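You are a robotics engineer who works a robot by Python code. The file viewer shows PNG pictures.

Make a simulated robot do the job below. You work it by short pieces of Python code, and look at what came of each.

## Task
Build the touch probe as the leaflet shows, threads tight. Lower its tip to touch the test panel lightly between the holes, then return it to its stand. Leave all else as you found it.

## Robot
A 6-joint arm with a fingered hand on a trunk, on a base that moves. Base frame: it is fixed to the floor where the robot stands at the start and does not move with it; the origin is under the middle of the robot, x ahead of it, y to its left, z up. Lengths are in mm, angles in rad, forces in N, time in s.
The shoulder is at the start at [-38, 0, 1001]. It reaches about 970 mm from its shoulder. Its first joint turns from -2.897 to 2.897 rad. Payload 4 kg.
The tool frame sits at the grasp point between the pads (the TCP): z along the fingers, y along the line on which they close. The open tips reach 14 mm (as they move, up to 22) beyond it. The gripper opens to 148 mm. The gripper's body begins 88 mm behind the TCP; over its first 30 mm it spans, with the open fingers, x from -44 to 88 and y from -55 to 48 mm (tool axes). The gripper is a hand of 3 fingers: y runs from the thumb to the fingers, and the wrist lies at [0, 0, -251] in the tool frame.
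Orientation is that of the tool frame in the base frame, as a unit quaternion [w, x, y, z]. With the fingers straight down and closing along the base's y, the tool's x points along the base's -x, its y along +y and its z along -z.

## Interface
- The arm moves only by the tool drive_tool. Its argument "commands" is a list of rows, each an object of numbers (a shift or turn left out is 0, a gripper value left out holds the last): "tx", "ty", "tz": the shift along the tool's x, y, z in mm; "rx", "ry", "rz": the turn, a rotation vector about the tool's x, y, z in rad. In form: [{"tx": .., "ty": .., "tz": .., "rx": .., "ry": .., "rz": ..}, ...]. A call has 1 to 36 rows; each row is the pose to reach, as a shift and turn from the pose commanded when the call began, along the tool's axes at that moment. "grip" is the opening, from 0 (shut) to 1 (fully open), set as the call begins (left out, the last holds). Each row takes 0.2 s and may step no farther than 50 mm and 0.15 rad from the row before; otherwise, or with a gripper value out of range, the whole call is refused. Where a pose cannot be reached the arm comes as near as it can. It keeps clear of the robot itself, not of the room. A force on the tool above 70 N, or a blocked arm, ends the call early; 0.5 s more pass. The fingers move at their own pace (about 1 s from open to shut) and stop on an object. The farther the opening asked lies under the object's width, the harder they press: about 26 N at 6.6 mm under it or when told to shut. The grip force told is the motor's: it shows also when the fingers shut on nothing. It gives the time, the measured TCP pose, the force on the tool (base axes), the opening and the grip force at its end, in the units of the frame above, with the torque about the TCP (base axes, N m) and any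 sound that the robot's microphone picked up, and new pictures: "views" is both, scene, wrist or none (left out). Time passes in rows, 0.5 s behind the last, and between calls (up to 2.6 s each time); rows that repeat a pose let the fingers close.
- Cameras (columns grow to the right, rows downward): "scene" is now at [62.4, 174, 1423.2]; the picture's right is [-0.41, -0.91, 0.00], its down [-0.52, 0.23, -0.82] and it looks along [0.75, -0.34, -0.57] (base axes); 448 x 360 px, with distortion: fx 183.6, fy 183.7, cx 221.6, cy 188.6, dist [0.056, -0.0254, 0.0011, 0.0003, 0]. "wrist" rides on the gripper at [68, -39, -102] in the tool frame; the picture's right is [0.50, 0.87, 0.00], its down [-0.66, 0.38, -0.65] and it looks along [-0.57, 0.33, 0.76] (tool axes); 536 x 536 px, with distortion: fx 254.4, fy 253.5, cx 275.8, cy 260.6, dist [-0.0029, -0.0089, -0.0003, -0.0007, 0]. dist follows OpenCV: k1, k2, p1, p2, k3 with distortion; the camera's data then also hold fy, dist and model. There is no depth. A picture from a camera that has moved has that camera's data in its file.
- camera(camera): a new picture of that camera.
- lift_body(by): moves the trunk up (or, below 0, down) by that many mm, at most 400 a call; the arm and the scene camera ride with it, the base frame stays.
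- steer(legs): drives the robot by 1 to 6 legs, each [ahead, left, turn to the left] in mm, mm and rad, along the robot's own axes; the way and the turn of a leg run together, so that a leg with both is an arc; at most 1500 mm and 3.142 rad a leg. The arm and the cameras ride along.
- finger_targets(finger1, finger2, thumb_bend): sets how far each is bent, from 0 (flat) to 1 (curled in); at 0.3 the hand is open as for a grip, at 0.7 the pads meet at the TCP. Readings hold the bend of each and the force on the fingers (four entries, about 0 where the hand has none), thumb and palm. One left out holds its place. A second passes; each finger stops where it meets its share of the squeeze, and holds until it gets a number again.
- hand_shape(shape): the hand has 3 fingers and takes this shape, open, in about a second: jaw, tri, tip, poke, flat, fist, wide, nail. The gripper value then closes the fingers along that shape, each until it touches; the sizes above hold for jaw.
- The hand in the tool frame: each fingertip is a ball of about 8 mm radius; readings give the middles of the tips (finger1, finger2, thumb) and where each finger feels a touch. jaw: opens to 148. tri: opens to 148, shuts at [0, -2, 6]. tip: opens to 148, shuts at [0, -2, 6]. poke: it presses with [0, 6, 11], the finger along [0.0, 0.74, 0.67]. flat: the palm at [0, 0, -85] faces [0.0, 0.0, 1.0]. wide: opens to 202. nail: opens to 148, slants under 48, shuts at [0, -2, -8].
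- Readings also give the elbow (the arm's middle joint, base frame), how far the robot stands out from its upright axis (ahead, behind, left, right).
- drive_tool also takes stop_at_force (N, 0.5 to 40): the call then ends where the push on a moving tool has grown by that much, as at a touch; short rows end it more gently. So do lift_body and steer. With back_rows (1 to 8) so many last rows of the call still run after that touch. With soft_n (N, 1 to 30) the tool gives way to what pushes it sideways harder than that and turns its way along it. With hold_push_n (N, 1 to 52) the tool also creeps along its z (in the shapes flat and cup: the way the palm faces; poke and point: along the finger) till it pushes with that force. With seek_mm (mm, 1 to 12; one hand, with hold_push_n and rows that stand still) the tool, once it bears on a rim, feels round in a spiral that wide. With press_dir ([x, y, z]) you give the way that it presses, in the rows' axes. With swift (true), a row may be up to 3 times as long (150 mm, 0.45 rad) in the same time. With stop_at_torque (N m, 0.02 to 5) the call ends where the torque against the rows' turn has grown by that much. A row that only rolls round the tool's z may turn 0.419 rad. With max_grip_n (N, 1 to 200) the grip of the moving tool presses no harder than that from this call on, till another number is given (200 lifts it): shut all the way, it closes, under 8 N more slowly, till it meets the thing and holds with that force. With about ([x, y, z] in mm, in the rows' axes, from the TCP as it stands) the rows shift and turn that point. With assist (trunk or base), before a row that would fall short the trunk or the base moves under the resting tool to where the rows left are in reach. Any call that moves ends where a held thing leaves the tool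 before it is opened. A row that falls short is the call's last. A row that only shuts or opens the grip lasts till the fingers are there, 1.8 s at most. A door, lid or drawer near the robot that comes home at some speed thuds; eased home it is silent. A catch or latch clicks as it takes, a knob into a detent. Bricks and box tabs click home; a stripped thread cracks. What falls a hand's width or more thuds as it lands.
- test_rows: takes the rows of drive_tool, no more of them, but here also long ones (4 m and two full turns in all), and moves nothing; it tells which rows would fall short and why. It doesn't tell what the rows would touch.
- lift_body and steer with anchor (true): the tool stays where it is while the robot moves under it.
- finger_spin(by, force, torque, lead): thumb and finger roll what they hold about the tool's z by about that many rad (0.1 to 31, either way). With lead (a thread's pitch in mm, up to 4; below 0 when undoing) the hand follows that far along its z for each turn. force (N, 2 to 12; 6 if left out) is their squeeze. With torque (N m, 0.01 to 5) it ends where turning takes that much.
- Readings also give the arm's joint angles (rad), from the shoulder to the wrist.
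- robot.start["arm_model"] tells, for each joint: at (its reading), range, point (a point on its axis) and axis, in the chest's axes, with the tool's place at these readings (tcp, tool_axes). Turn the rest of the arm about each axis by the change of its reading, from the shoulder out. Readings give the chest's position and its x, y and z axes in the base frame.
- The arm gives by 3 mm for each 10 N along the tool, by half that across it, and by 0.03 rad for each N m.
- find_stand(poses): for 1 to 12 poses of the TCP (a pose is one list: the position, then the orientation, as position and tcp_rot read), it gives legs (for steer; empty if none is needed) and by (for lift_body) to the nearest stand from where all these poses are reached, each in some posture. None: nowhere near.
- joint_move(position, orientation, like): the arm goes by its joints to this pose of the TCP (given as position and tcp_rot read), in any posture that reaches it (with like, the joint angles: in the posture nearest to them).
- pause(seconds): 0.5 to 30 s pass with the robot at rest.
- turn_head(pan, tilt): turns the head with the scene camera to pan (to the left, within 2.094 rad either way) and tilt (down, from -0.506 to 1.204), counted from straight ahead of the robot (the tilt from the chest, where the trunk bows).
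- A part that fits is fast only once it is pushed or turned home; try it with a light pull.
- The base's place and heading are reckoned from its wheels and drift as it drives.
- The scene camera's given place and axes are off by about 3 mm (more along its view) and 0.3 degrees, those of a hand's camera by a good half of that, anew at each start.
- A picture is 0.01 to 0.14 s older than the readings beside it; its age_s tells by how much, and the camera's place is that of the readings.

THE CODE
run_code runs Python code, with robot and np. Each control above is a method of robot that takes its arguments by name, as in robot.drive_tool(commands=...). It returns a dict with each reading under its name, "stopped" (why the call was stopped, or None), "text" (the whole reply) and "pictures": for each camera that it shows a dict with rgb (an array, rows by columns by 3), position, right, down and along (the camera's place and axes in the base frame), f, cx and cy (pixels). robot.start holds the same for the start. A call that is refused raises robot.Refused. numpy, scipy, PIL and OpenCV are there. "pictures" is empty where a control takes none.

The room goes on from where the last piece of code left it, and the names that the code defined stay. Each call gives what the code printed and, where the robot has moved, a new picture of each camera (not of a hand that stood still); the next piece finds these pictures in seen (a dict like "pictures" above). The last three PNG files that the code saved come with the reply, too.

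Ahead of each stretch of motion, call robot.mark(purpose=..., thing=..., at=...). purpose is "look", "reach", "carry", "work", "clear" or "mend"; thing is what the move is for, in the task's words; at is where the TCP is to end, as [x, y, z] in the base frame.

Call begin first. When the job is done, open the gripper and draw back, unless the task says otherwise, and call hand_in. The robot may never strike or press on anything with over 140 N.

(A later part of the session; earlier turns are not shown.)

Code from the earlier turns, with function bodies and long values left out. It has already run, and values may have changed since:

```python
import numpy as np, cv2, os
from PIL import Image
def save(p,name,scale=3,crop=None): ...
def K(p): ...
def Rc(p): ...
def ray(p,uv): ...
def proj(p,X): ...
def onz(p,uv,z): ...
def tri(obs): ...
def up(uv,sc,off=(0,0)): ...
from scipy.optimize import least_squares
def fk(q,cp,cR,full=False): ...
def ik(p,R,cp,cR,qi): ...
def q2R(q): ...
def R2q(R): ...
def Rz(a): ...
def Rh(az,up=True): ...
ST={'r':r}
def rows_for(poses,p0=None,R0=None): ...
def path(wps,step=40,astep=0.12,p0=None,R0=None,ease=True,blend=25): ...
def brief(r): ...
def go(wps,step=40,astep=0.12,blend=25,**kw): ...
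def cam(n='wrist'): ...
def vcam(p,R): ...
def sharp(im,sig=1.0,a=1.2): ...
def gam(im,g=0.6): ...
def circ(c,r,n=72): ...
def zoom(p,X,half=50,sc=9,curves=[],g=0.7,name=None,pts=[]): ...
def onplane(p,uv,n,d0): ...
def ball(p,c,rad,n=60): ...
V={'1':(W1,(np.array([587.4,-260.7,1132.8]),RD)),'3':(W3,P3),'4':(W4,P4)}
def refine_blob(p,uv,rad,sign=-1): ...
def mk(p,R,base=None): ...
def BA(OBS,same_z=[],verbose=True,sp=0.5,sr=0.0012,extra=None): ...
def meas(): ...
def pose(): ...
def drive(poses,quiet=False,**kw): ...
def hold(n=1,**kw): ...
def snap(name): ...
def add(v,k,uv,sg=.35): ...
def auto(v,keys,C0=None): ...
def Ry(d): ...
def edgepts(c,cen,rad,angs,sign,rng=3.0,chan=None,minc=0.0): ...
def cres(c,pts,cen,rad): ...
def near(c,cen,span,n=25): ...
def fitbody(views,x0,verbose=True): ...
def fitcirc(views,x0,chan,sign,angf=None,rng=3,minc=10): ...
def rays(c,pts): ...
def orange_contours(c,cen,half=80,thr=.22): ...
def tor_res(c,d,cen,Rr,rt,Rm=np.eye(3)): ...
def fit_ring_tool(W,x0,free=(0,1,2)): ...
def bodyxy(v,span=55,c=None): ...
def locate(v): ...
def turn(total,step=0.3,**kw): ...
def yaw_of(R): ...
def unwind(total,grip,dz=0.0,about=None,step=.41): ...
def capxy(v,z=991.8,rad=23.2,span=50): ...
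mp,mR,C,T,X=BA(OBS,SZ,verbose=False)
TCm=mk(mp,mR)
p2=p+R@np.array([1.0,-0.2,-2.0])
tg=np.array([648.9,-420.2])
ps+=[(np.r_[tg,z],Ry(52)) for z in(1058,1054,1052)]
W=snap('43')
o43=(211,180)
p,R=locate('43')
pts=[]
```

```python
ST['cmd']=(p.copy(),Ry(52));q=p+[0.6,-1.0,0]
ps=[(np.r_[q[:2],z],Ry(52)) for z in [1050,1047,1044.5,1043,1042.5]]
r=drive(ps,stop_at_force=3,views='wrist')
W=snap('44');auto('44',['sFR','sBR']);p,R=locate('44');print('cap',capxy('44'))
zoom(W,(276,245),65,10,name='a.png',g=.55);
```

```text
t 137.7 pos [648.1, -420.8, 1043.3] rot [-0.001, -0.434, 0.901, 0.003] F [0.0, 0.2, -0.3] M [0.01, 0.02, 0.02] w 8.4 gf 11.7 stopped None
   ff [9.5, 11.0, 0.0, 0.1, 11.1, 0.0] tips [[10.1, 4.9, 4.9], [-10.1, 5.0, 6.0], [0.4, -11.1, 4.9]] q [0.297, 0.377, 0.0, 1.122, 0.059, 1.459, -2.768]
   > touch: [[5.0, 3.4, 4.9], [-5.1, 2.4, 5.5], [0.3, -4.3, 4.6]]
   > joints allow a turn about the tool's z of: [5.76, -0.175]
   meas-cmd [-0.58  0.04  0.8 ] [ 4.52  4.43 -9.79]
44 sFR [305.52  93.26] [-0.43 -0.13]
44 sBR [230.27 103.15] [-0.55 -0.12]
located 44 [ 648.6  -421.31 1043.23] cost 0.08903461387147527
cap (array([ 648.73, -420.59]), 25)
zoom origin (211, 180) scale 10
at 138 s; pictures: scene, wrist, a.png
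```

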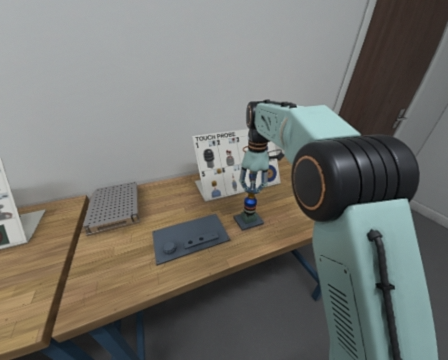

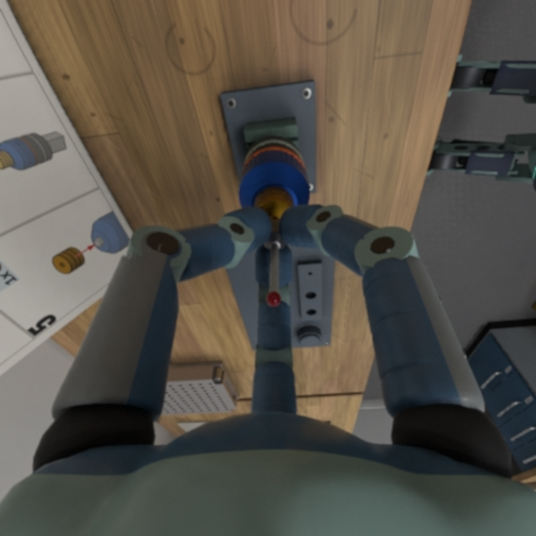

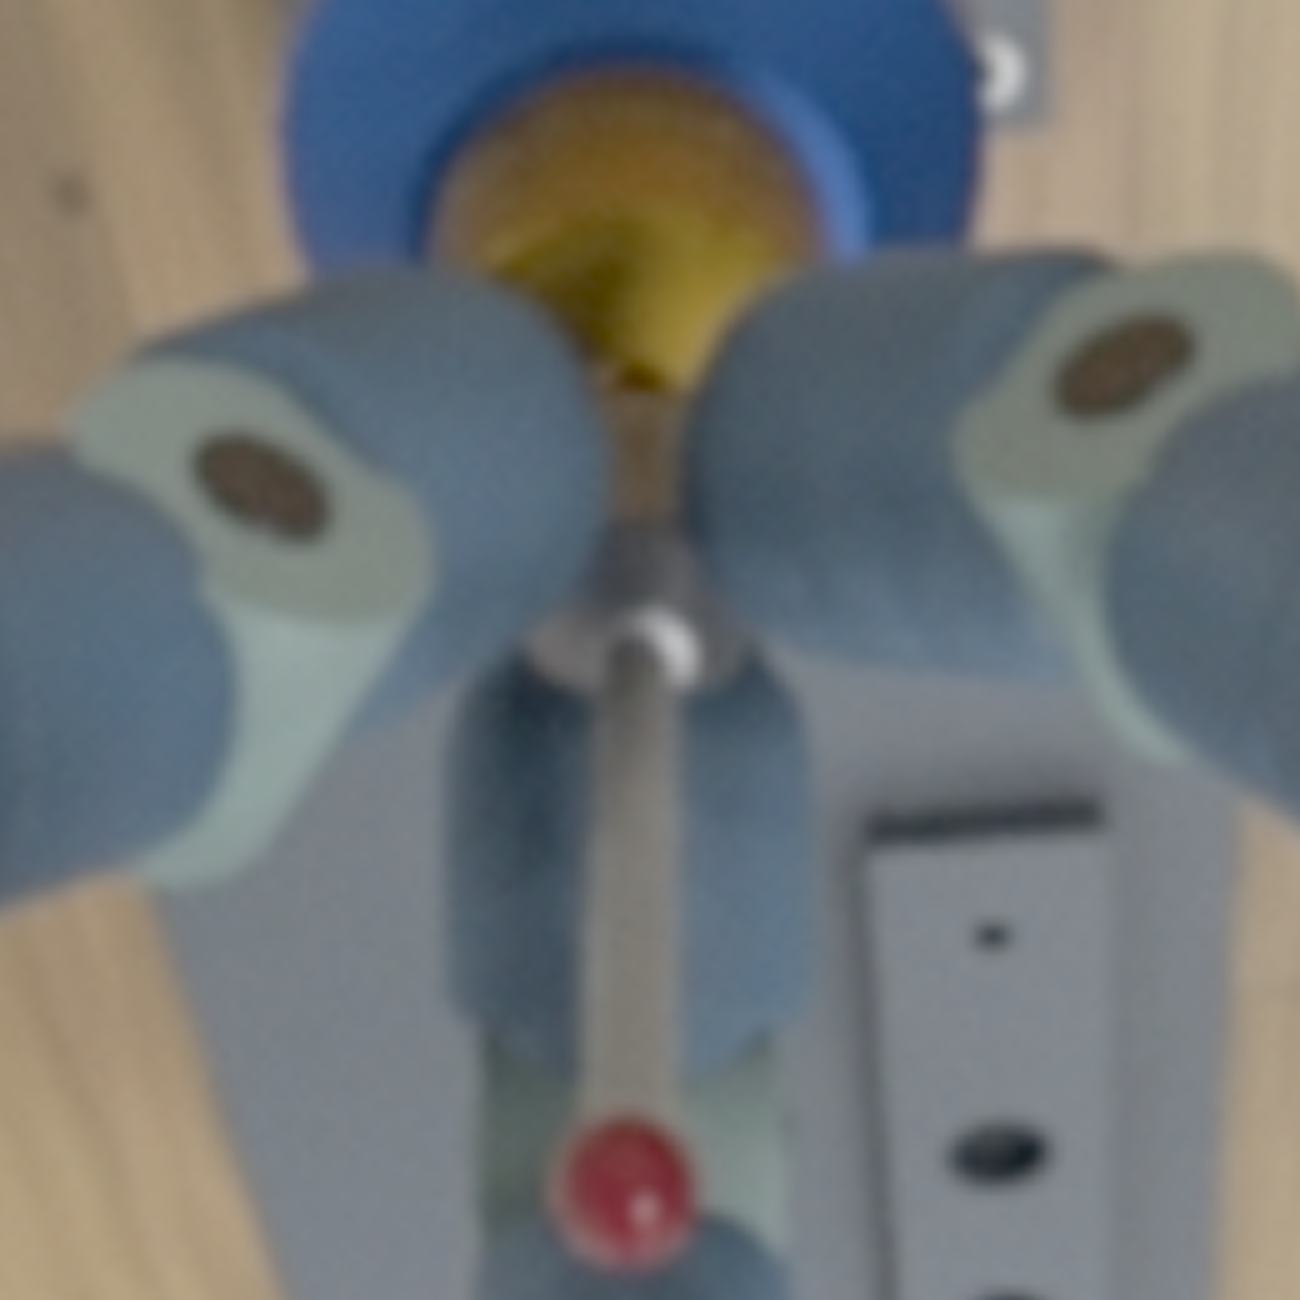

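```python
ST['cmd']=(p.copy(),Ry(52));q=p+[0.0,0.15,0]
ps=[(np.r_[q[:2],z],Ry(52)) for z in np.arange(1042.4,1032.5,-0.8)]
r=drive(ps,stop_at_force=2.5,soft_n=1,views='wrist')
W=snap('45');auto('45',['sFR','sBR']);p,R=locate('45');print('cap',capxy('45'))
zoom(W,(276,245),65,10,name='a.png',g=.55);
```

```text
t 139.9 pos [648.5, -421.0, 1036.4] rot [-0.001, -0.434, 0.901, 0.002] F [0.7, 0.0, 0.1] M [-0.02, -0.01, -0.02] w 8.3 gf 11.9 stopped stopped in row 9: the force on the tool changed by as much as was asked; the commanded pose now lies on the row's line, as far along as the tool got
   ff [10.4, 10.8, 0.0, 0.0, 10.9, 0.0] tips [[10.1, 4.9, 4.9], [-8.4, 5.1, 5.9], [0.4, -11.1, 4.9]] q [0.295, 0.379, 0.0, 1.136, 0.059, 1.442, -2.768]
   > touch: [[5.6, 3.6, 5.1], [-5.0, 2.4, 5.7], [0.5, -5.6, 5.7]]
   > joints allow a turn about the tool's z of: [5.76, -0.175]
   > stopped in row 9: the force on the tool changed by as much as was asked; the commanded pose now lies on the row's line, as far along as the tool got
   meas-cmd [0. 0. 0.] [0. 0. 0.]
45 sFR [307.07  94.3 ] [ 0.39 -1.18]
45 sBR [229.99 104.41] [ 0.13 -0.98]
located 45 [ 649.   -421.24 1036.55] cost 0.5105900669738332
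cap (array([ 648.55, -421.41]), 25)
zoom origin (211, 180) scale 10
at 140 s; pictures: scene, wrist, a.png
```

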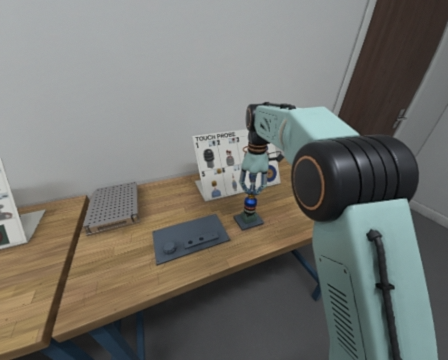

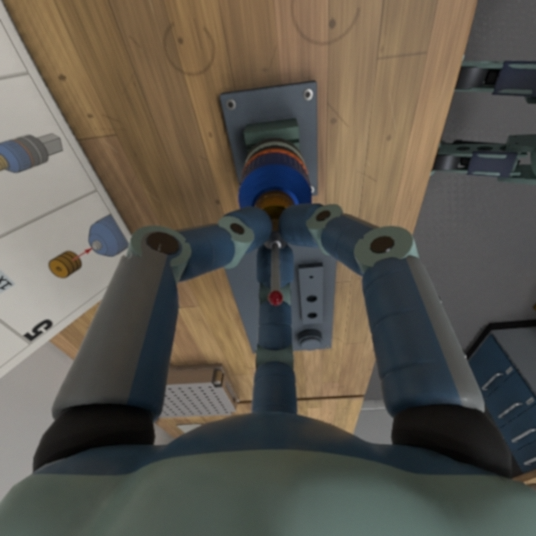

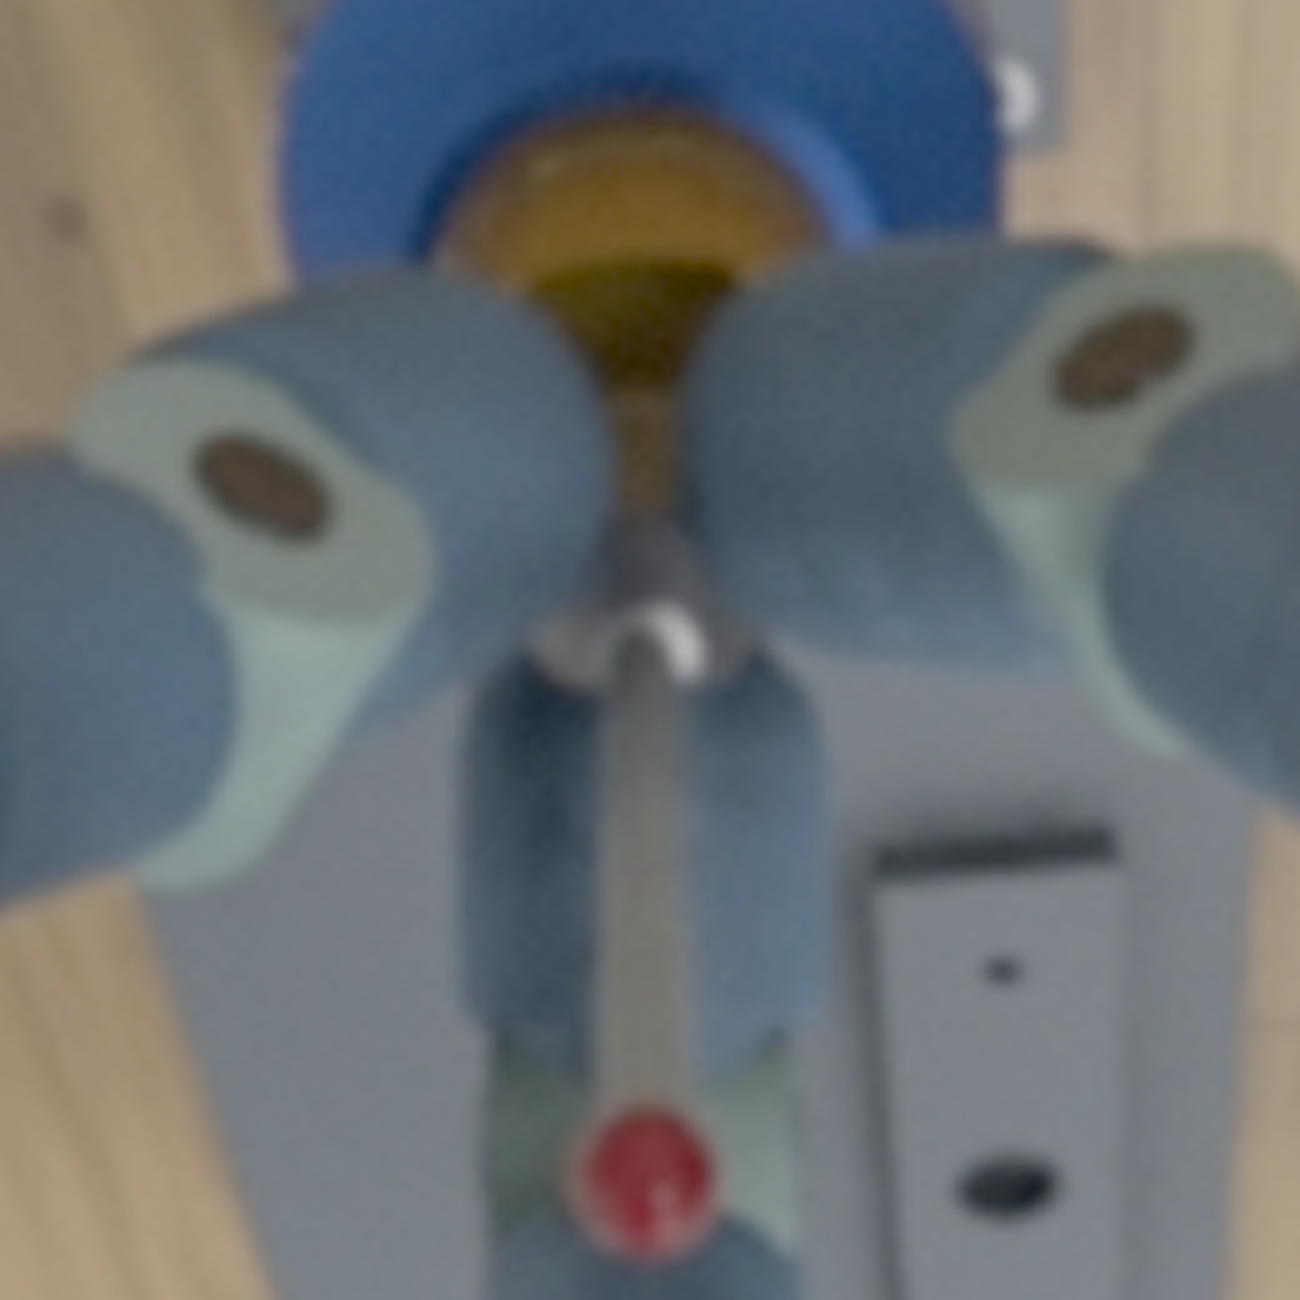

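```python
robot.mark(purpose='work',thing='stylus',at=[648.8,-421,1034.5])
r=turn(5.6,0.3,hold_push_n=2,stop_at_torque=0.08,views='wrist')
print('yaw',yaw_of(meas()[1]))
W=snap('46');zoom(W,(276,245),65,10,name='a.png',g=.55);
```

```text
t 144.2 pos [648.5, -420.7, 1036.7] rot [-0.001, 0.71, -0.704, -0.003] F [0.8, 0.6, 3.3] M [0.03, -0.03, 0.02] w 8.2 gf 12.1 stopped None
   ff [11.1, 11.6, 0.1, 0.0, 11.6, 0.0] tips [[10.1, 4.9, 4.9], [-9.6, 5.3, 4.8], [-0.8, -9.6, 5.2]] q [0.297, 0.375, 0.0, 1.143, 0.061, 1.436, 2.834]
   > touch: [[5.4, 3.2, 5.7], [-5.2, 3.6, 4.7], [-0.2, -4.9, 5.5]]
   > joints allow a turn about the tool's z of: [0.175, -5.76]
yaw 90.48578575637212
zoom origin (211, 180) scale 10
at 144 s; pictures: scene, wrist, a.png
```

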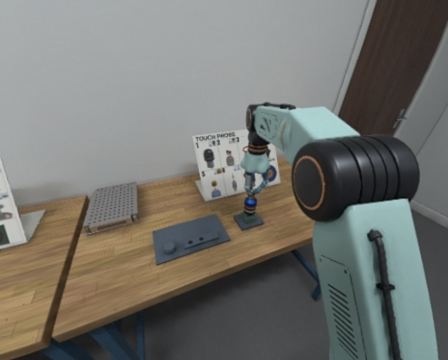

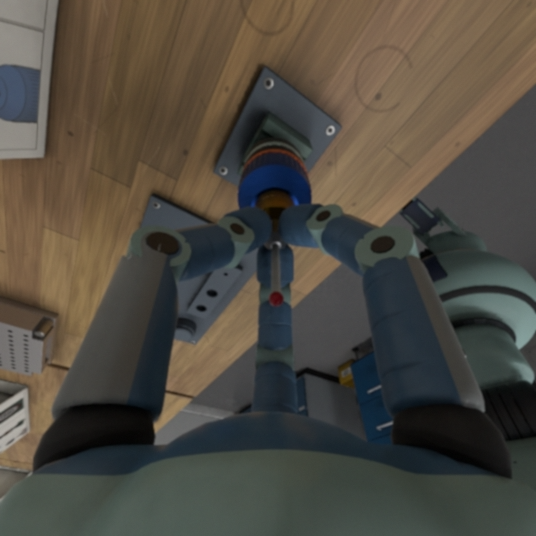

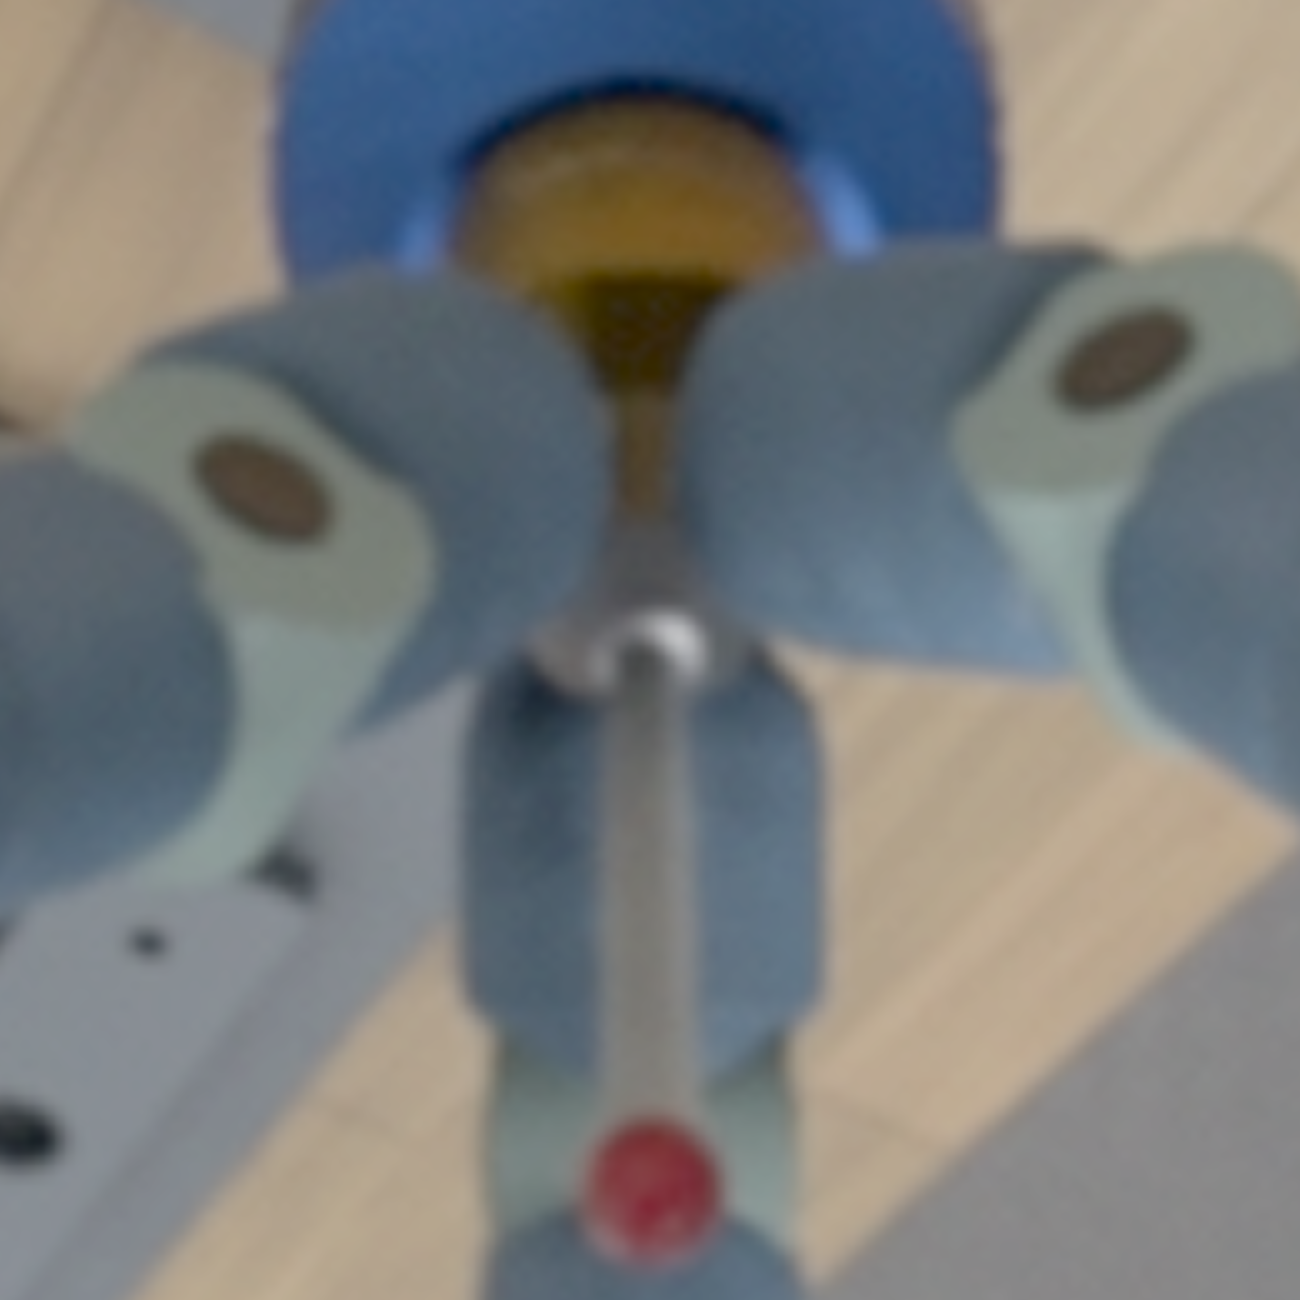

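```python
r=unwind(5.6,0.14,dz=-0.2)
W=snap('47');auto('47',['sFR','sBR']);p,R=locate('47');print('cap',capxy('47'))
zoom(W,(276,245),65,10,name='a.png',g=.55);
```

```text
t 148.5 pos [649.9, -422.3, 1035.9] rot [-0.001, -0.435, 0.9, 0.002] F [0.4, 0.4, 0.3] M [-0.03, -0.03, 0.01] w 22.7 gf 0.2 stopped None
   ff [0.0, 0.0, 0.1, 0.0, 0.0, 0.1] tips [[16.0, 9.6, 5.0], [-15.8, 8.9, 6.3], [0.3, -17.9, 6.9]] q [0.297, 0.382, 0.0, 1.134, 0.059, 1.44, -2.77]
   > joints allow a turn about the tool's z of: [5.76, -0.175]
47 sFR [307.91  95.74] [-1.44  0.59]
47 sBR [230.79 106.21] [-1.17  1.31]
located 47 [ 649.48 -422.26 1035.52] cost 2.2719711291034157
cap (array([ 648.72, -420.4 ]), 25)
zoom origin (211, 180) scale 10
at 148 s; pictures: scene, wrist, a.png
```

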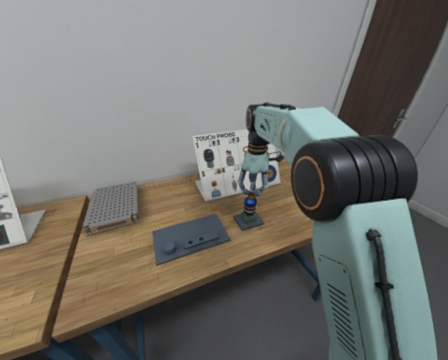

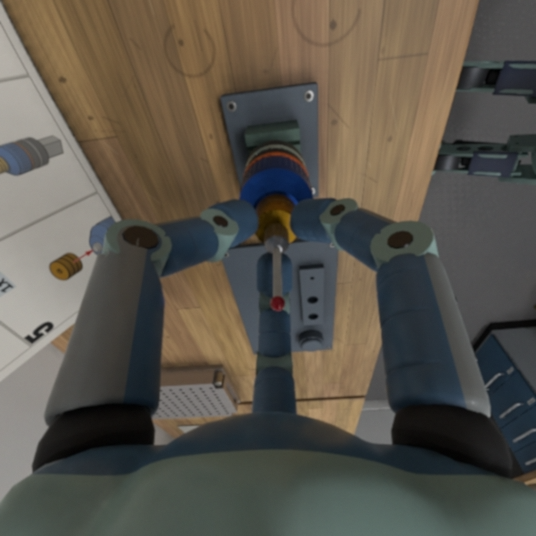

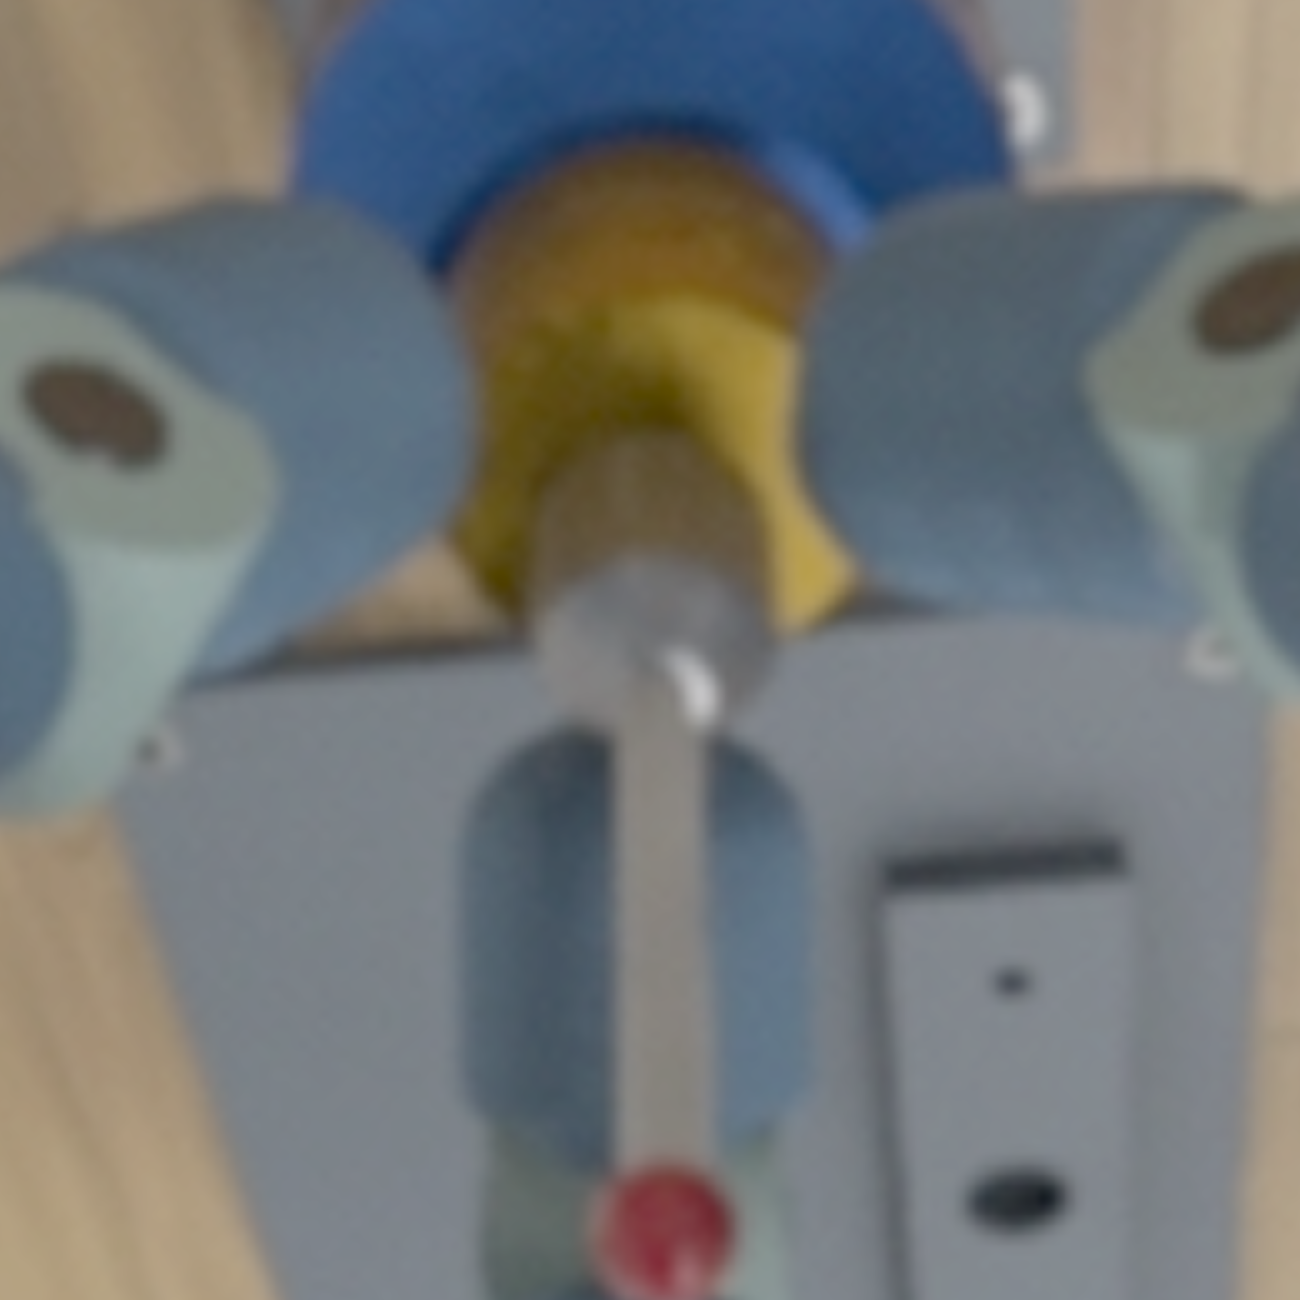

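```python
print('ball',[onz(C['47'],up((664,1234),10,o43),z) for z in(1070,1071,1072)])
ST['cmd']=(p.copy(),Ry(52))
r=drive([(p+[-0.6,1.4,0.2],Ry(52))]*5,grip=0,max_grip_n=14)
r=turn(5.6,0.33,hold_push_n=1.5,stop_at_torque=0.08,views='wrist')
print('yaw',yaw_of(meas()[1]))
W=snap('48');zoom(W,(276,245),65,10,name='a.png',g=.55);
```

```text
ball [array([ 649.  , -417.58, 1070.  ]), array([ 648.84, -418.79, 1071.  ]), array([ 648.68, -420.  , 1072.  ])]
t 149.9 pos [648.5, -420.2, 1035.5] rot [-0.001, -0.434, 0.901, 0.001] F [0.1, -0.2, 0.1] M [0.02, 0.0, 0.0] w 9.3 gf 10.4 stopped None
   ff [7.6, 8.8, 0.1, 0.1, 8.6, 0.0] tips [[10.5, 4.9, 5.1], [-10.2, 6.3, 5.9], [-0.4, -10.8, 4.7]] q [0.295, 0.375, 0.0, 1.145, 0.059, 1.436, -2.766]
   > mean force: [0.16, 0.22, 0.37]
   > touch: [[5.1, 3.7, 5.0], [-5.9, 2.8, 4.8], [-0.2, -6.0, 5.4]]
   > joints allow a turn about the tool's z of: [5.76, -0.175]
   meas-cmd [-0.38  0.66 -0.22] [ 0.92  2.67 -9.79]
t 153.8 pos [648.6, -420.0, 1033.4] rot [-0.001, 0.71, -0.704, -0.003] F [1.0, -0.4, 0.9] M [-0.01, 0.01, 0.03] w 9.4 gf 9.7 stopped None
   ff [10.6, 11.5, 0.0, 0.1, 12.2, 0.0] tips [[8.8, 4.7, 5.2], [-9.5, 5.9, 5.7], [-0.4, -10.8, 4.7]] q [0.295, 0.375, 0.0, 1.147, 0.061, 1.435, 2.834]
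   > touch: [[5.0, 3.2, 4.9], [-5.9, 2.6, 5.7], [-0.1, -5.2, 4.3]]
   > joints allow a turn about the tool's z of: [0.175, -5.76]
yaw 90.48578575637212
zoom origin (211, 180) scale 10
at 154 s; pictures: scene, wrist, a.png
```

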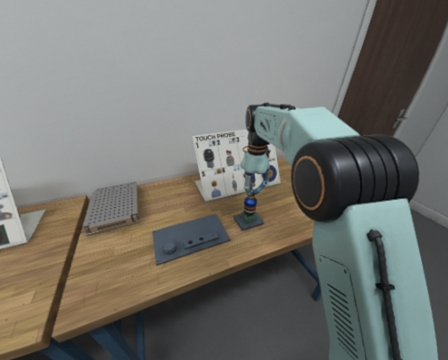

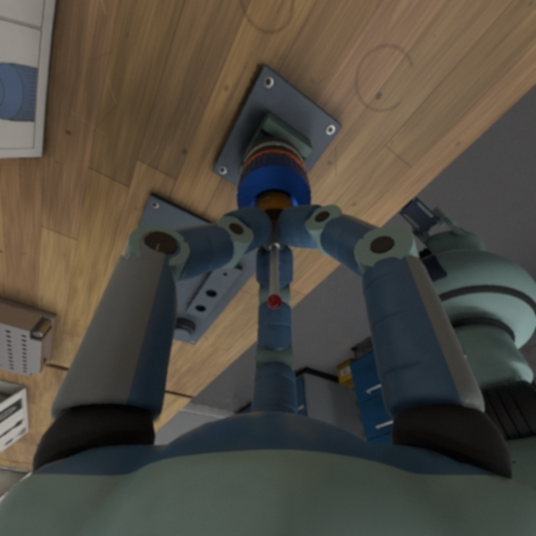

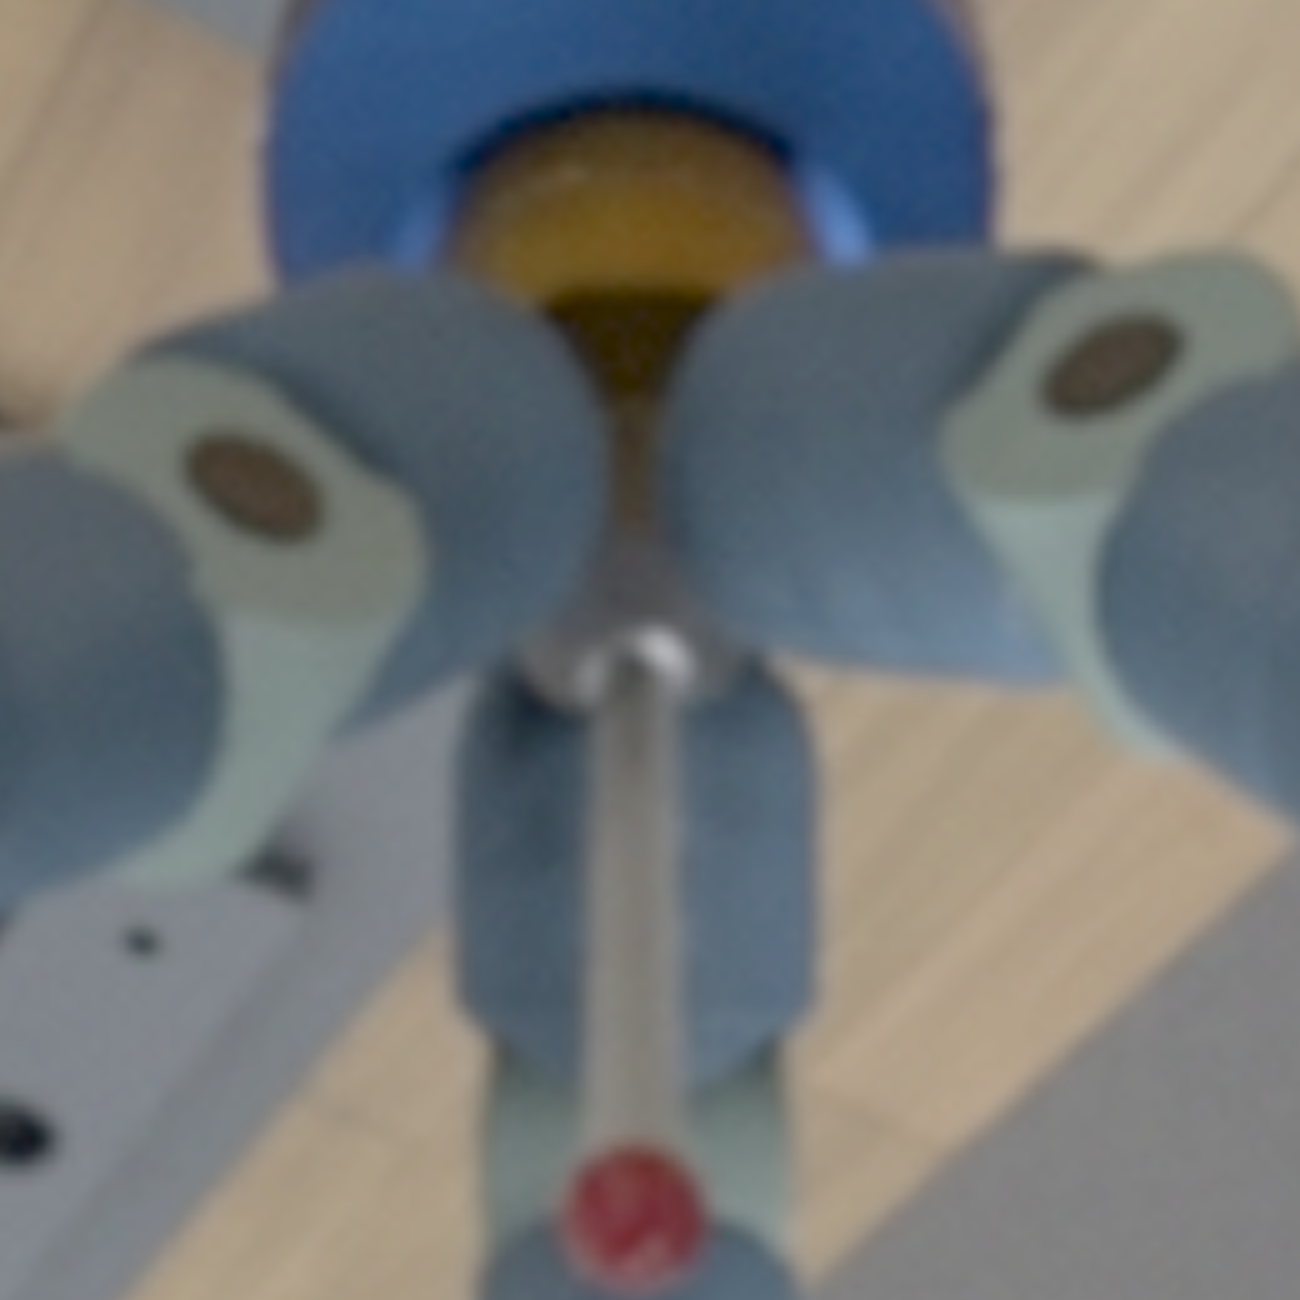

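```python
r=unwind(5.6,0.14,dz=-1.2)
W=snap('49');auto('49',['sFR','sBR']);p,R=locate('49')
def ballpix(W,uv0,rad=11):
    x,y=int(uv0[0]),int(uv0[1]);im=W['rgb'][y-rad-6:y+rad+7,x-rad-6:x+rad+7].astype(float)
    m=np.clip((im[...,0]-im[...,1])/(im[...,0]+im[...,1]+10)-0.12,0,0.15);yy,xx=np.mgrid[:m.shape[0],:m.shape[1]]
    return np.array([(m*xx).sum()/m.sum()+x-rad-6,(m*yy).sum()/m.sum()+y-rad-6])
def ball_on_axis(v,uv0):
    uv=ballpix(V[v][0],uv0);o_,d=ray(C[v],uv);ax=capxy(v)[0]
    t=(ax-o_[:2])@d[:2]/(d[:2]@d[:2]);return uv,o_+t*d,ax
print(ball_on_axis('47',(277,303)),ball_on_axis('49',(276,300)))
a=zoom(W,(276,245),65,6,g=.55)
ST['cmd']=(p.copy(),Ry(52));q=np.array([648.8,-420.6,1035.3]);q=p+0.7*(q-p)
r=drive([(q,Ry(52))]*5,grip=0,max_grip_n=18)
r=turn(5.6,0.28,hold_push_n=1.5,stop_at_torque=0.08,views='wrist')
print('yaw',yaw_of(meas()[1]))
W=snap('50');b=zoom(W,(276,245),65,6,g=.55);Image.fromarray(np.hstack([a,b])).save('a.png')
```

```text
t 158.1 pos [649.4, -420.7, 1035.1] rot [-0.002, -0.437, 0.899, -0.001] F [0.4, 0.4, -0.5] M [0.0, 0.02, 0.0] w 19.3 gf 0.0 stopped None
   ff [0.0, 0.0, 0.0, 0.0, 0.0, 0.0] tips [[14.8, 8.6, 5.9], [-16.2, 9.2, 6.2], [-0.5, -17.4, 5.9]] q [0.293, 0.377, 0.0, 1.141, 0.054, 1.436, -2.77]
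   > joints allow a turn about the tool's z of: [5.76, -0.175]
49 sFR [306.46  94.53] [ 0.94 -1.14]
49 sBR [229.27 104.9 ] [ 0.98 -0.32]
located 49 [ 648.5  -420.76 1035.24] cost 1.2907969894691256
(array([276.93, 303.12]), array([ 648.63, -420.39, 1072.41]), array([ 648.72, -420.4 ])) (array([274.31, 298.88]), array([ 648.5 , -420.6 , 1071.36]), array([ 648.6 , -420.61]))
zoom origin (211, 180) scale 6
t 160.1 pos [648.7, -420.6, 1034.6] rot [-0.002, -0.435, 0.901, -0.001] F [0.2, -0.3, -0.1] M [0.03, -0.03, 0.0] w 6.2 gf 13.3 stopped None
   ff [10.3, 12.0, 0.0, 0.1, 11.5, 0.0] tips [[9.9, 6.2, 4.8], [-10.1, 6.8, 6.1], [-0.3, -9.2, 5.9]] q [0.293, 0.377, 0.0, 1.143, 0.056, 1.435, -2.766]
   > mean force: [-0.01, -0.07, -0.01]
   > touch: [[5.5, 3.3, 4.8], [-5.2, 4.3, 6.6], [0.4, -4.8, 6.3]]
   > joints allow a turn about the tool's z of: [5.76, -0.175]
   meas-cmd [-0.01  0.05 -0.68] [-3.55  2.72 -7.99]
t 164.6 pos [648.6, -420.9, 1034.3] rot [0.0, 0.71, -0.704, 0.0] F [0.5, 0.8, 1.0] M [0.03, 0.02, 0.02] w 7.2 gf 12.3 stopped None
   ff [15.8, 19.7, 0.0, 0.0, 15.2, 0.0] tips [[9.4, 5.6, 4.7], [-10.1, 6.8, 6.1], [0.1, -9.9, 4.3]] q [0.293, 0.375, 0.0, 1.15, 0.056, 1.429, 2.838]
   > touch: [[4.6, 3.3, 5.4], [-5.7, 3.8, 7.1], [-0.9, -5.1, 4.9]]
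   > joints allow a turn about the tool's z of: [0.175, -5.76]
yaw 90.48624132083398
zoom origin (211, 180) scale 6
at 165 s; pictures: scene, wrist, a.png
```

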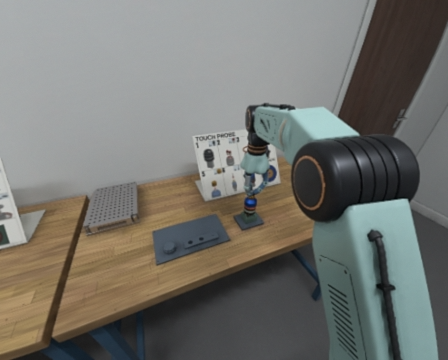

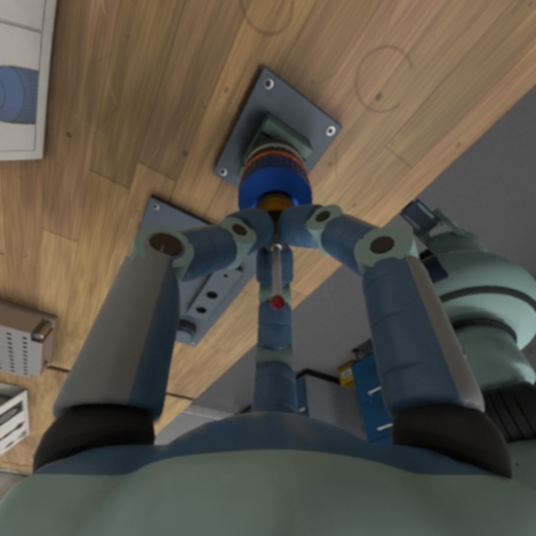

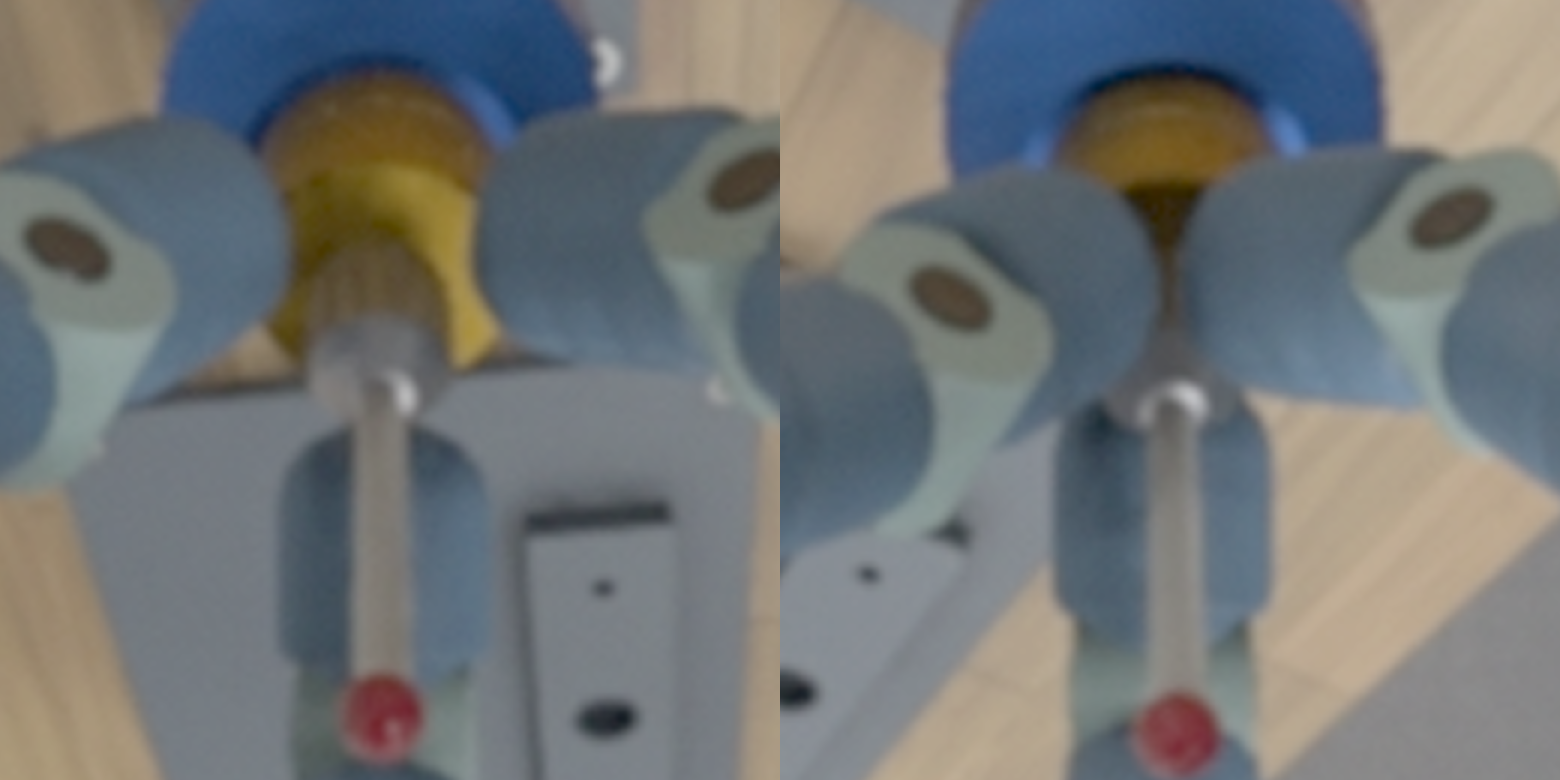

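```python
r=unwind(5.6,0.14,dz=-1.0)
W=snap('51');auto('51',['sFR','sBR']);p,R=locate('51')
print(ball_on_axis('51',(276,300)))
a=zoom(W,(276,245),65,6,g=.55)
ST['cmd']=(p.copy(),Ry(52));q=np.array([648.7,-420.6,1035.0]);q=p+0.7*(q-p)
r=drive([(q,Ry(52))]*5,grip=0,max_grip_n=18)
r=turn(5.6,0.18,hold_push_n=1.0,stop_at_torque=0.07,views='wrist')
print('yaw',yaw_of(meas()[1]))
W=snap('52');b=zoom(W,(276,245),65,6,g=.55);Image.fromarray(np.hstack([a,b])).save('a.png')
```

```text
t 168.9 pos [648.9, -420.0, 1033.4] rot [0.0, -0.436, 0.9, 0.005] F [-0.8, -0.1, -0.9] M [-0.01, 0.02, 0.0] w 21.2 gf 0.2 stopped None
   ff [0.0, 0.0, 0.1, 0.0, 0.1, 0.0] tips [[15.5, 8.9, 6.5], [-15.8, 9.3, 6.0], [-0.5, -18.3, 5.8]] q [0.297, 0.38, 0.0, 1.14, 0.065, 1.44, -2.773]
   > joints allow a turn about the tool's z of: [5.76, -0.175]
51 sFR [306.02  93.36] [-1.37 -1.06]
51 sBR [228.36 104.43] [-1.53  0.1 ]
located 51 [ 648.67 -421.11 1034.37] cost 3.0083973683366505
(array([274.49, 300.59]), array([ 648.78, -420.62, 1070.84]), array([ 648.78, -420.62]))
zoom origin (211, 180) scale 6
t 171.5 pos [649.9, -420.3, 1035.3] rot [-0.001, -0.434, 0.901, 0.005] F [0.6, 0.2, 0.0] M [0.01, -0.01, 0.03] w 7.2 gf 17.7 stopped None
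   ff [16.4, 16.1, 0.0, 0.1, 16.4, 0.1] tips [[9.1, 5.1, 4.6], [-9.5, 6.6, 5.5], [-0.4, -10.1, 5.0]] q [0.297, 0.38, 0.0, 1.138, 0.065, 1.442, -2.768]
   > mean force: [0.05, -0.14, 0.05]
   > touch: [[5.3, 2.7, 5.5], [-5.6, 3.8, 5.0], [0.2, -4.6, 4.6]]
   > joints allow a turn about the tool's z of: [5.76, -0.175]
   meas-cmd [1.21 0.45 0.49] [ 8.11  6.18 -9.79]
t 178.3 pos [649.3, -420.5, 1033.5] rot [-0.001, 0.709, -0.705, 0.0] F [0.7, 1.2, 2.4] M [0.05, -0.01, 0.04] w 7.6 gf 17.7 stopped None
   ff [16.5, 17.3, 0.0, 0.1, 18.4, 0.0] tips [[9.1, 5.1, 4.6], [-9.5, 6.6, 5.5], [-0.4, -10.1, 5.0]] q [0.295, 0.375, 0.0, 1.152, 0.059, 1.428, 2.836]
   > touch: [[4.7, 3.2, 5.2], [-5.5, 3.6, 4.7], [-0.9, -4.9, 7.0]]
   > joints allow a turn about the tool's z of: [0.175, -5.76]
yaw 90.32421927312012
zoom origin (211, 180) scale 6
at 178 s; pictures: scene, wrist, a.png
```

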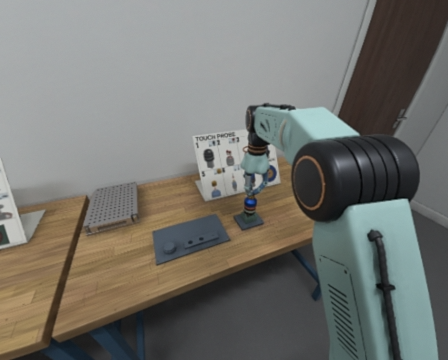

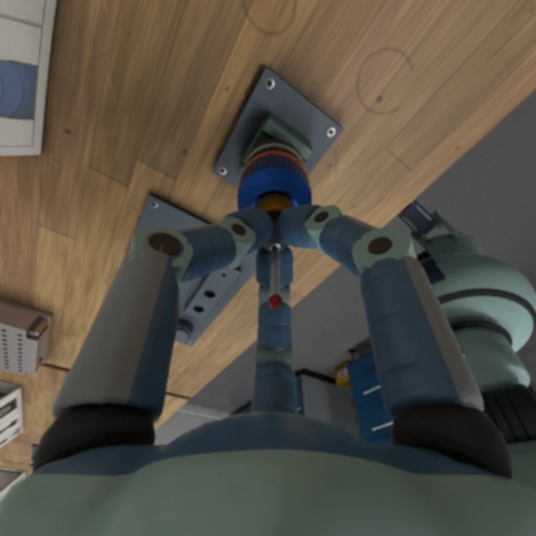

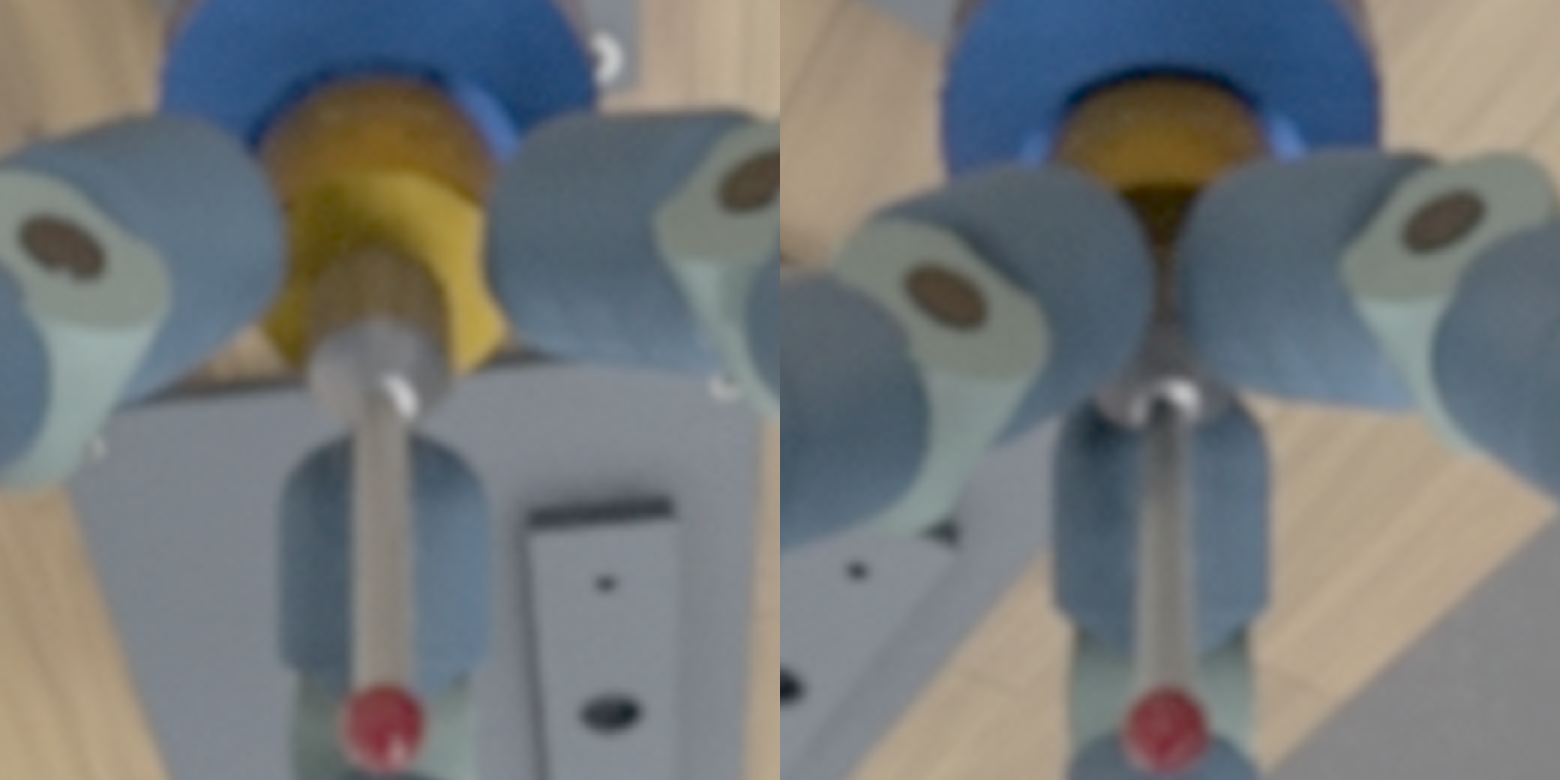

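```python
r=unwind(5.6,0.14,dz=-1.6)
W=snap('53');auto('53',['sFR','sBR']);p,R=locate('53')
print(ball_on_axis('53',(276,298)))
def rel_ball(v,uv0):
    uv=ballpix(V[v][0],uv0);c=C[v]
    x=np.array([648.7,-420.4])
    for it in range(3):
        E=edgepts(c,np.r_[x,1001.3],12.5,near(c,np.r_[x,0],40),-1,3,[1,0,-1])
        x=least_squares(lambda x:cres(c,E,np.r_[x,1001.3],12.5),x,loss='soft_l1',f_scale=.2).x
    o_,d=ray(c,uv);t=(x-o_[:2])@d[:2]/(d[:2]@d[:2]);return o_+t*d
for v,u in[('45',(276,298)),('47',(277,303)),('49',(274,299)),('51',(274,300)),('53',(276,298))]: print(v,rel_ball(v,u))
zoom(W,(276,245),65,10,name='a.png',g=.55);
```

```text
t 182.6 pos [648.8, -420.0, 1034.3] rot [-0.003, -0.437, 0.899, 0.002] F [0.0, 0.6, -0.1] M [0.0, -0.02, 0.01] w 21.7 gf 0.1 stopped None
   ff [0.0, 0.0, 0.0, 0.1, 0.1, 0.1] tips [[16.6, 8.6, 5.8], [-16.5, 9.7, 6.2], [-0.4, -17.8, 6.2]] q [0.293, 0.379, 0.0, 1.143, 0.056, 1.438, -2.77]
   > joints allow a turn about the tool's z of: [5.76, -0.175]
53 sFR [305.53  94.44] [-0.57 -1.5 ]
53 sBR [228.11 105.42] [-0.51 -0.19]
located 53 [ 648.05 -420.84 1034.36] cost 3.357713154581484
(array([273.61, 299.56]), array([ 648.45, -420.43, 1070.53]), array([ 648.62, -420.46]))
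45 [ 648.71 -420.56 1071.54]
47 [ 648.74 -419.59 1071.75]
49 [ 648.62 -419.77 1070.65]
51 [ 648.9  -419.77 1070.13]
53 [ 648.57 -419.57 1069.8 ]
zoom origin (211, 180) scale 10
at 183 s; pictures: scene, wrist, a.png
```

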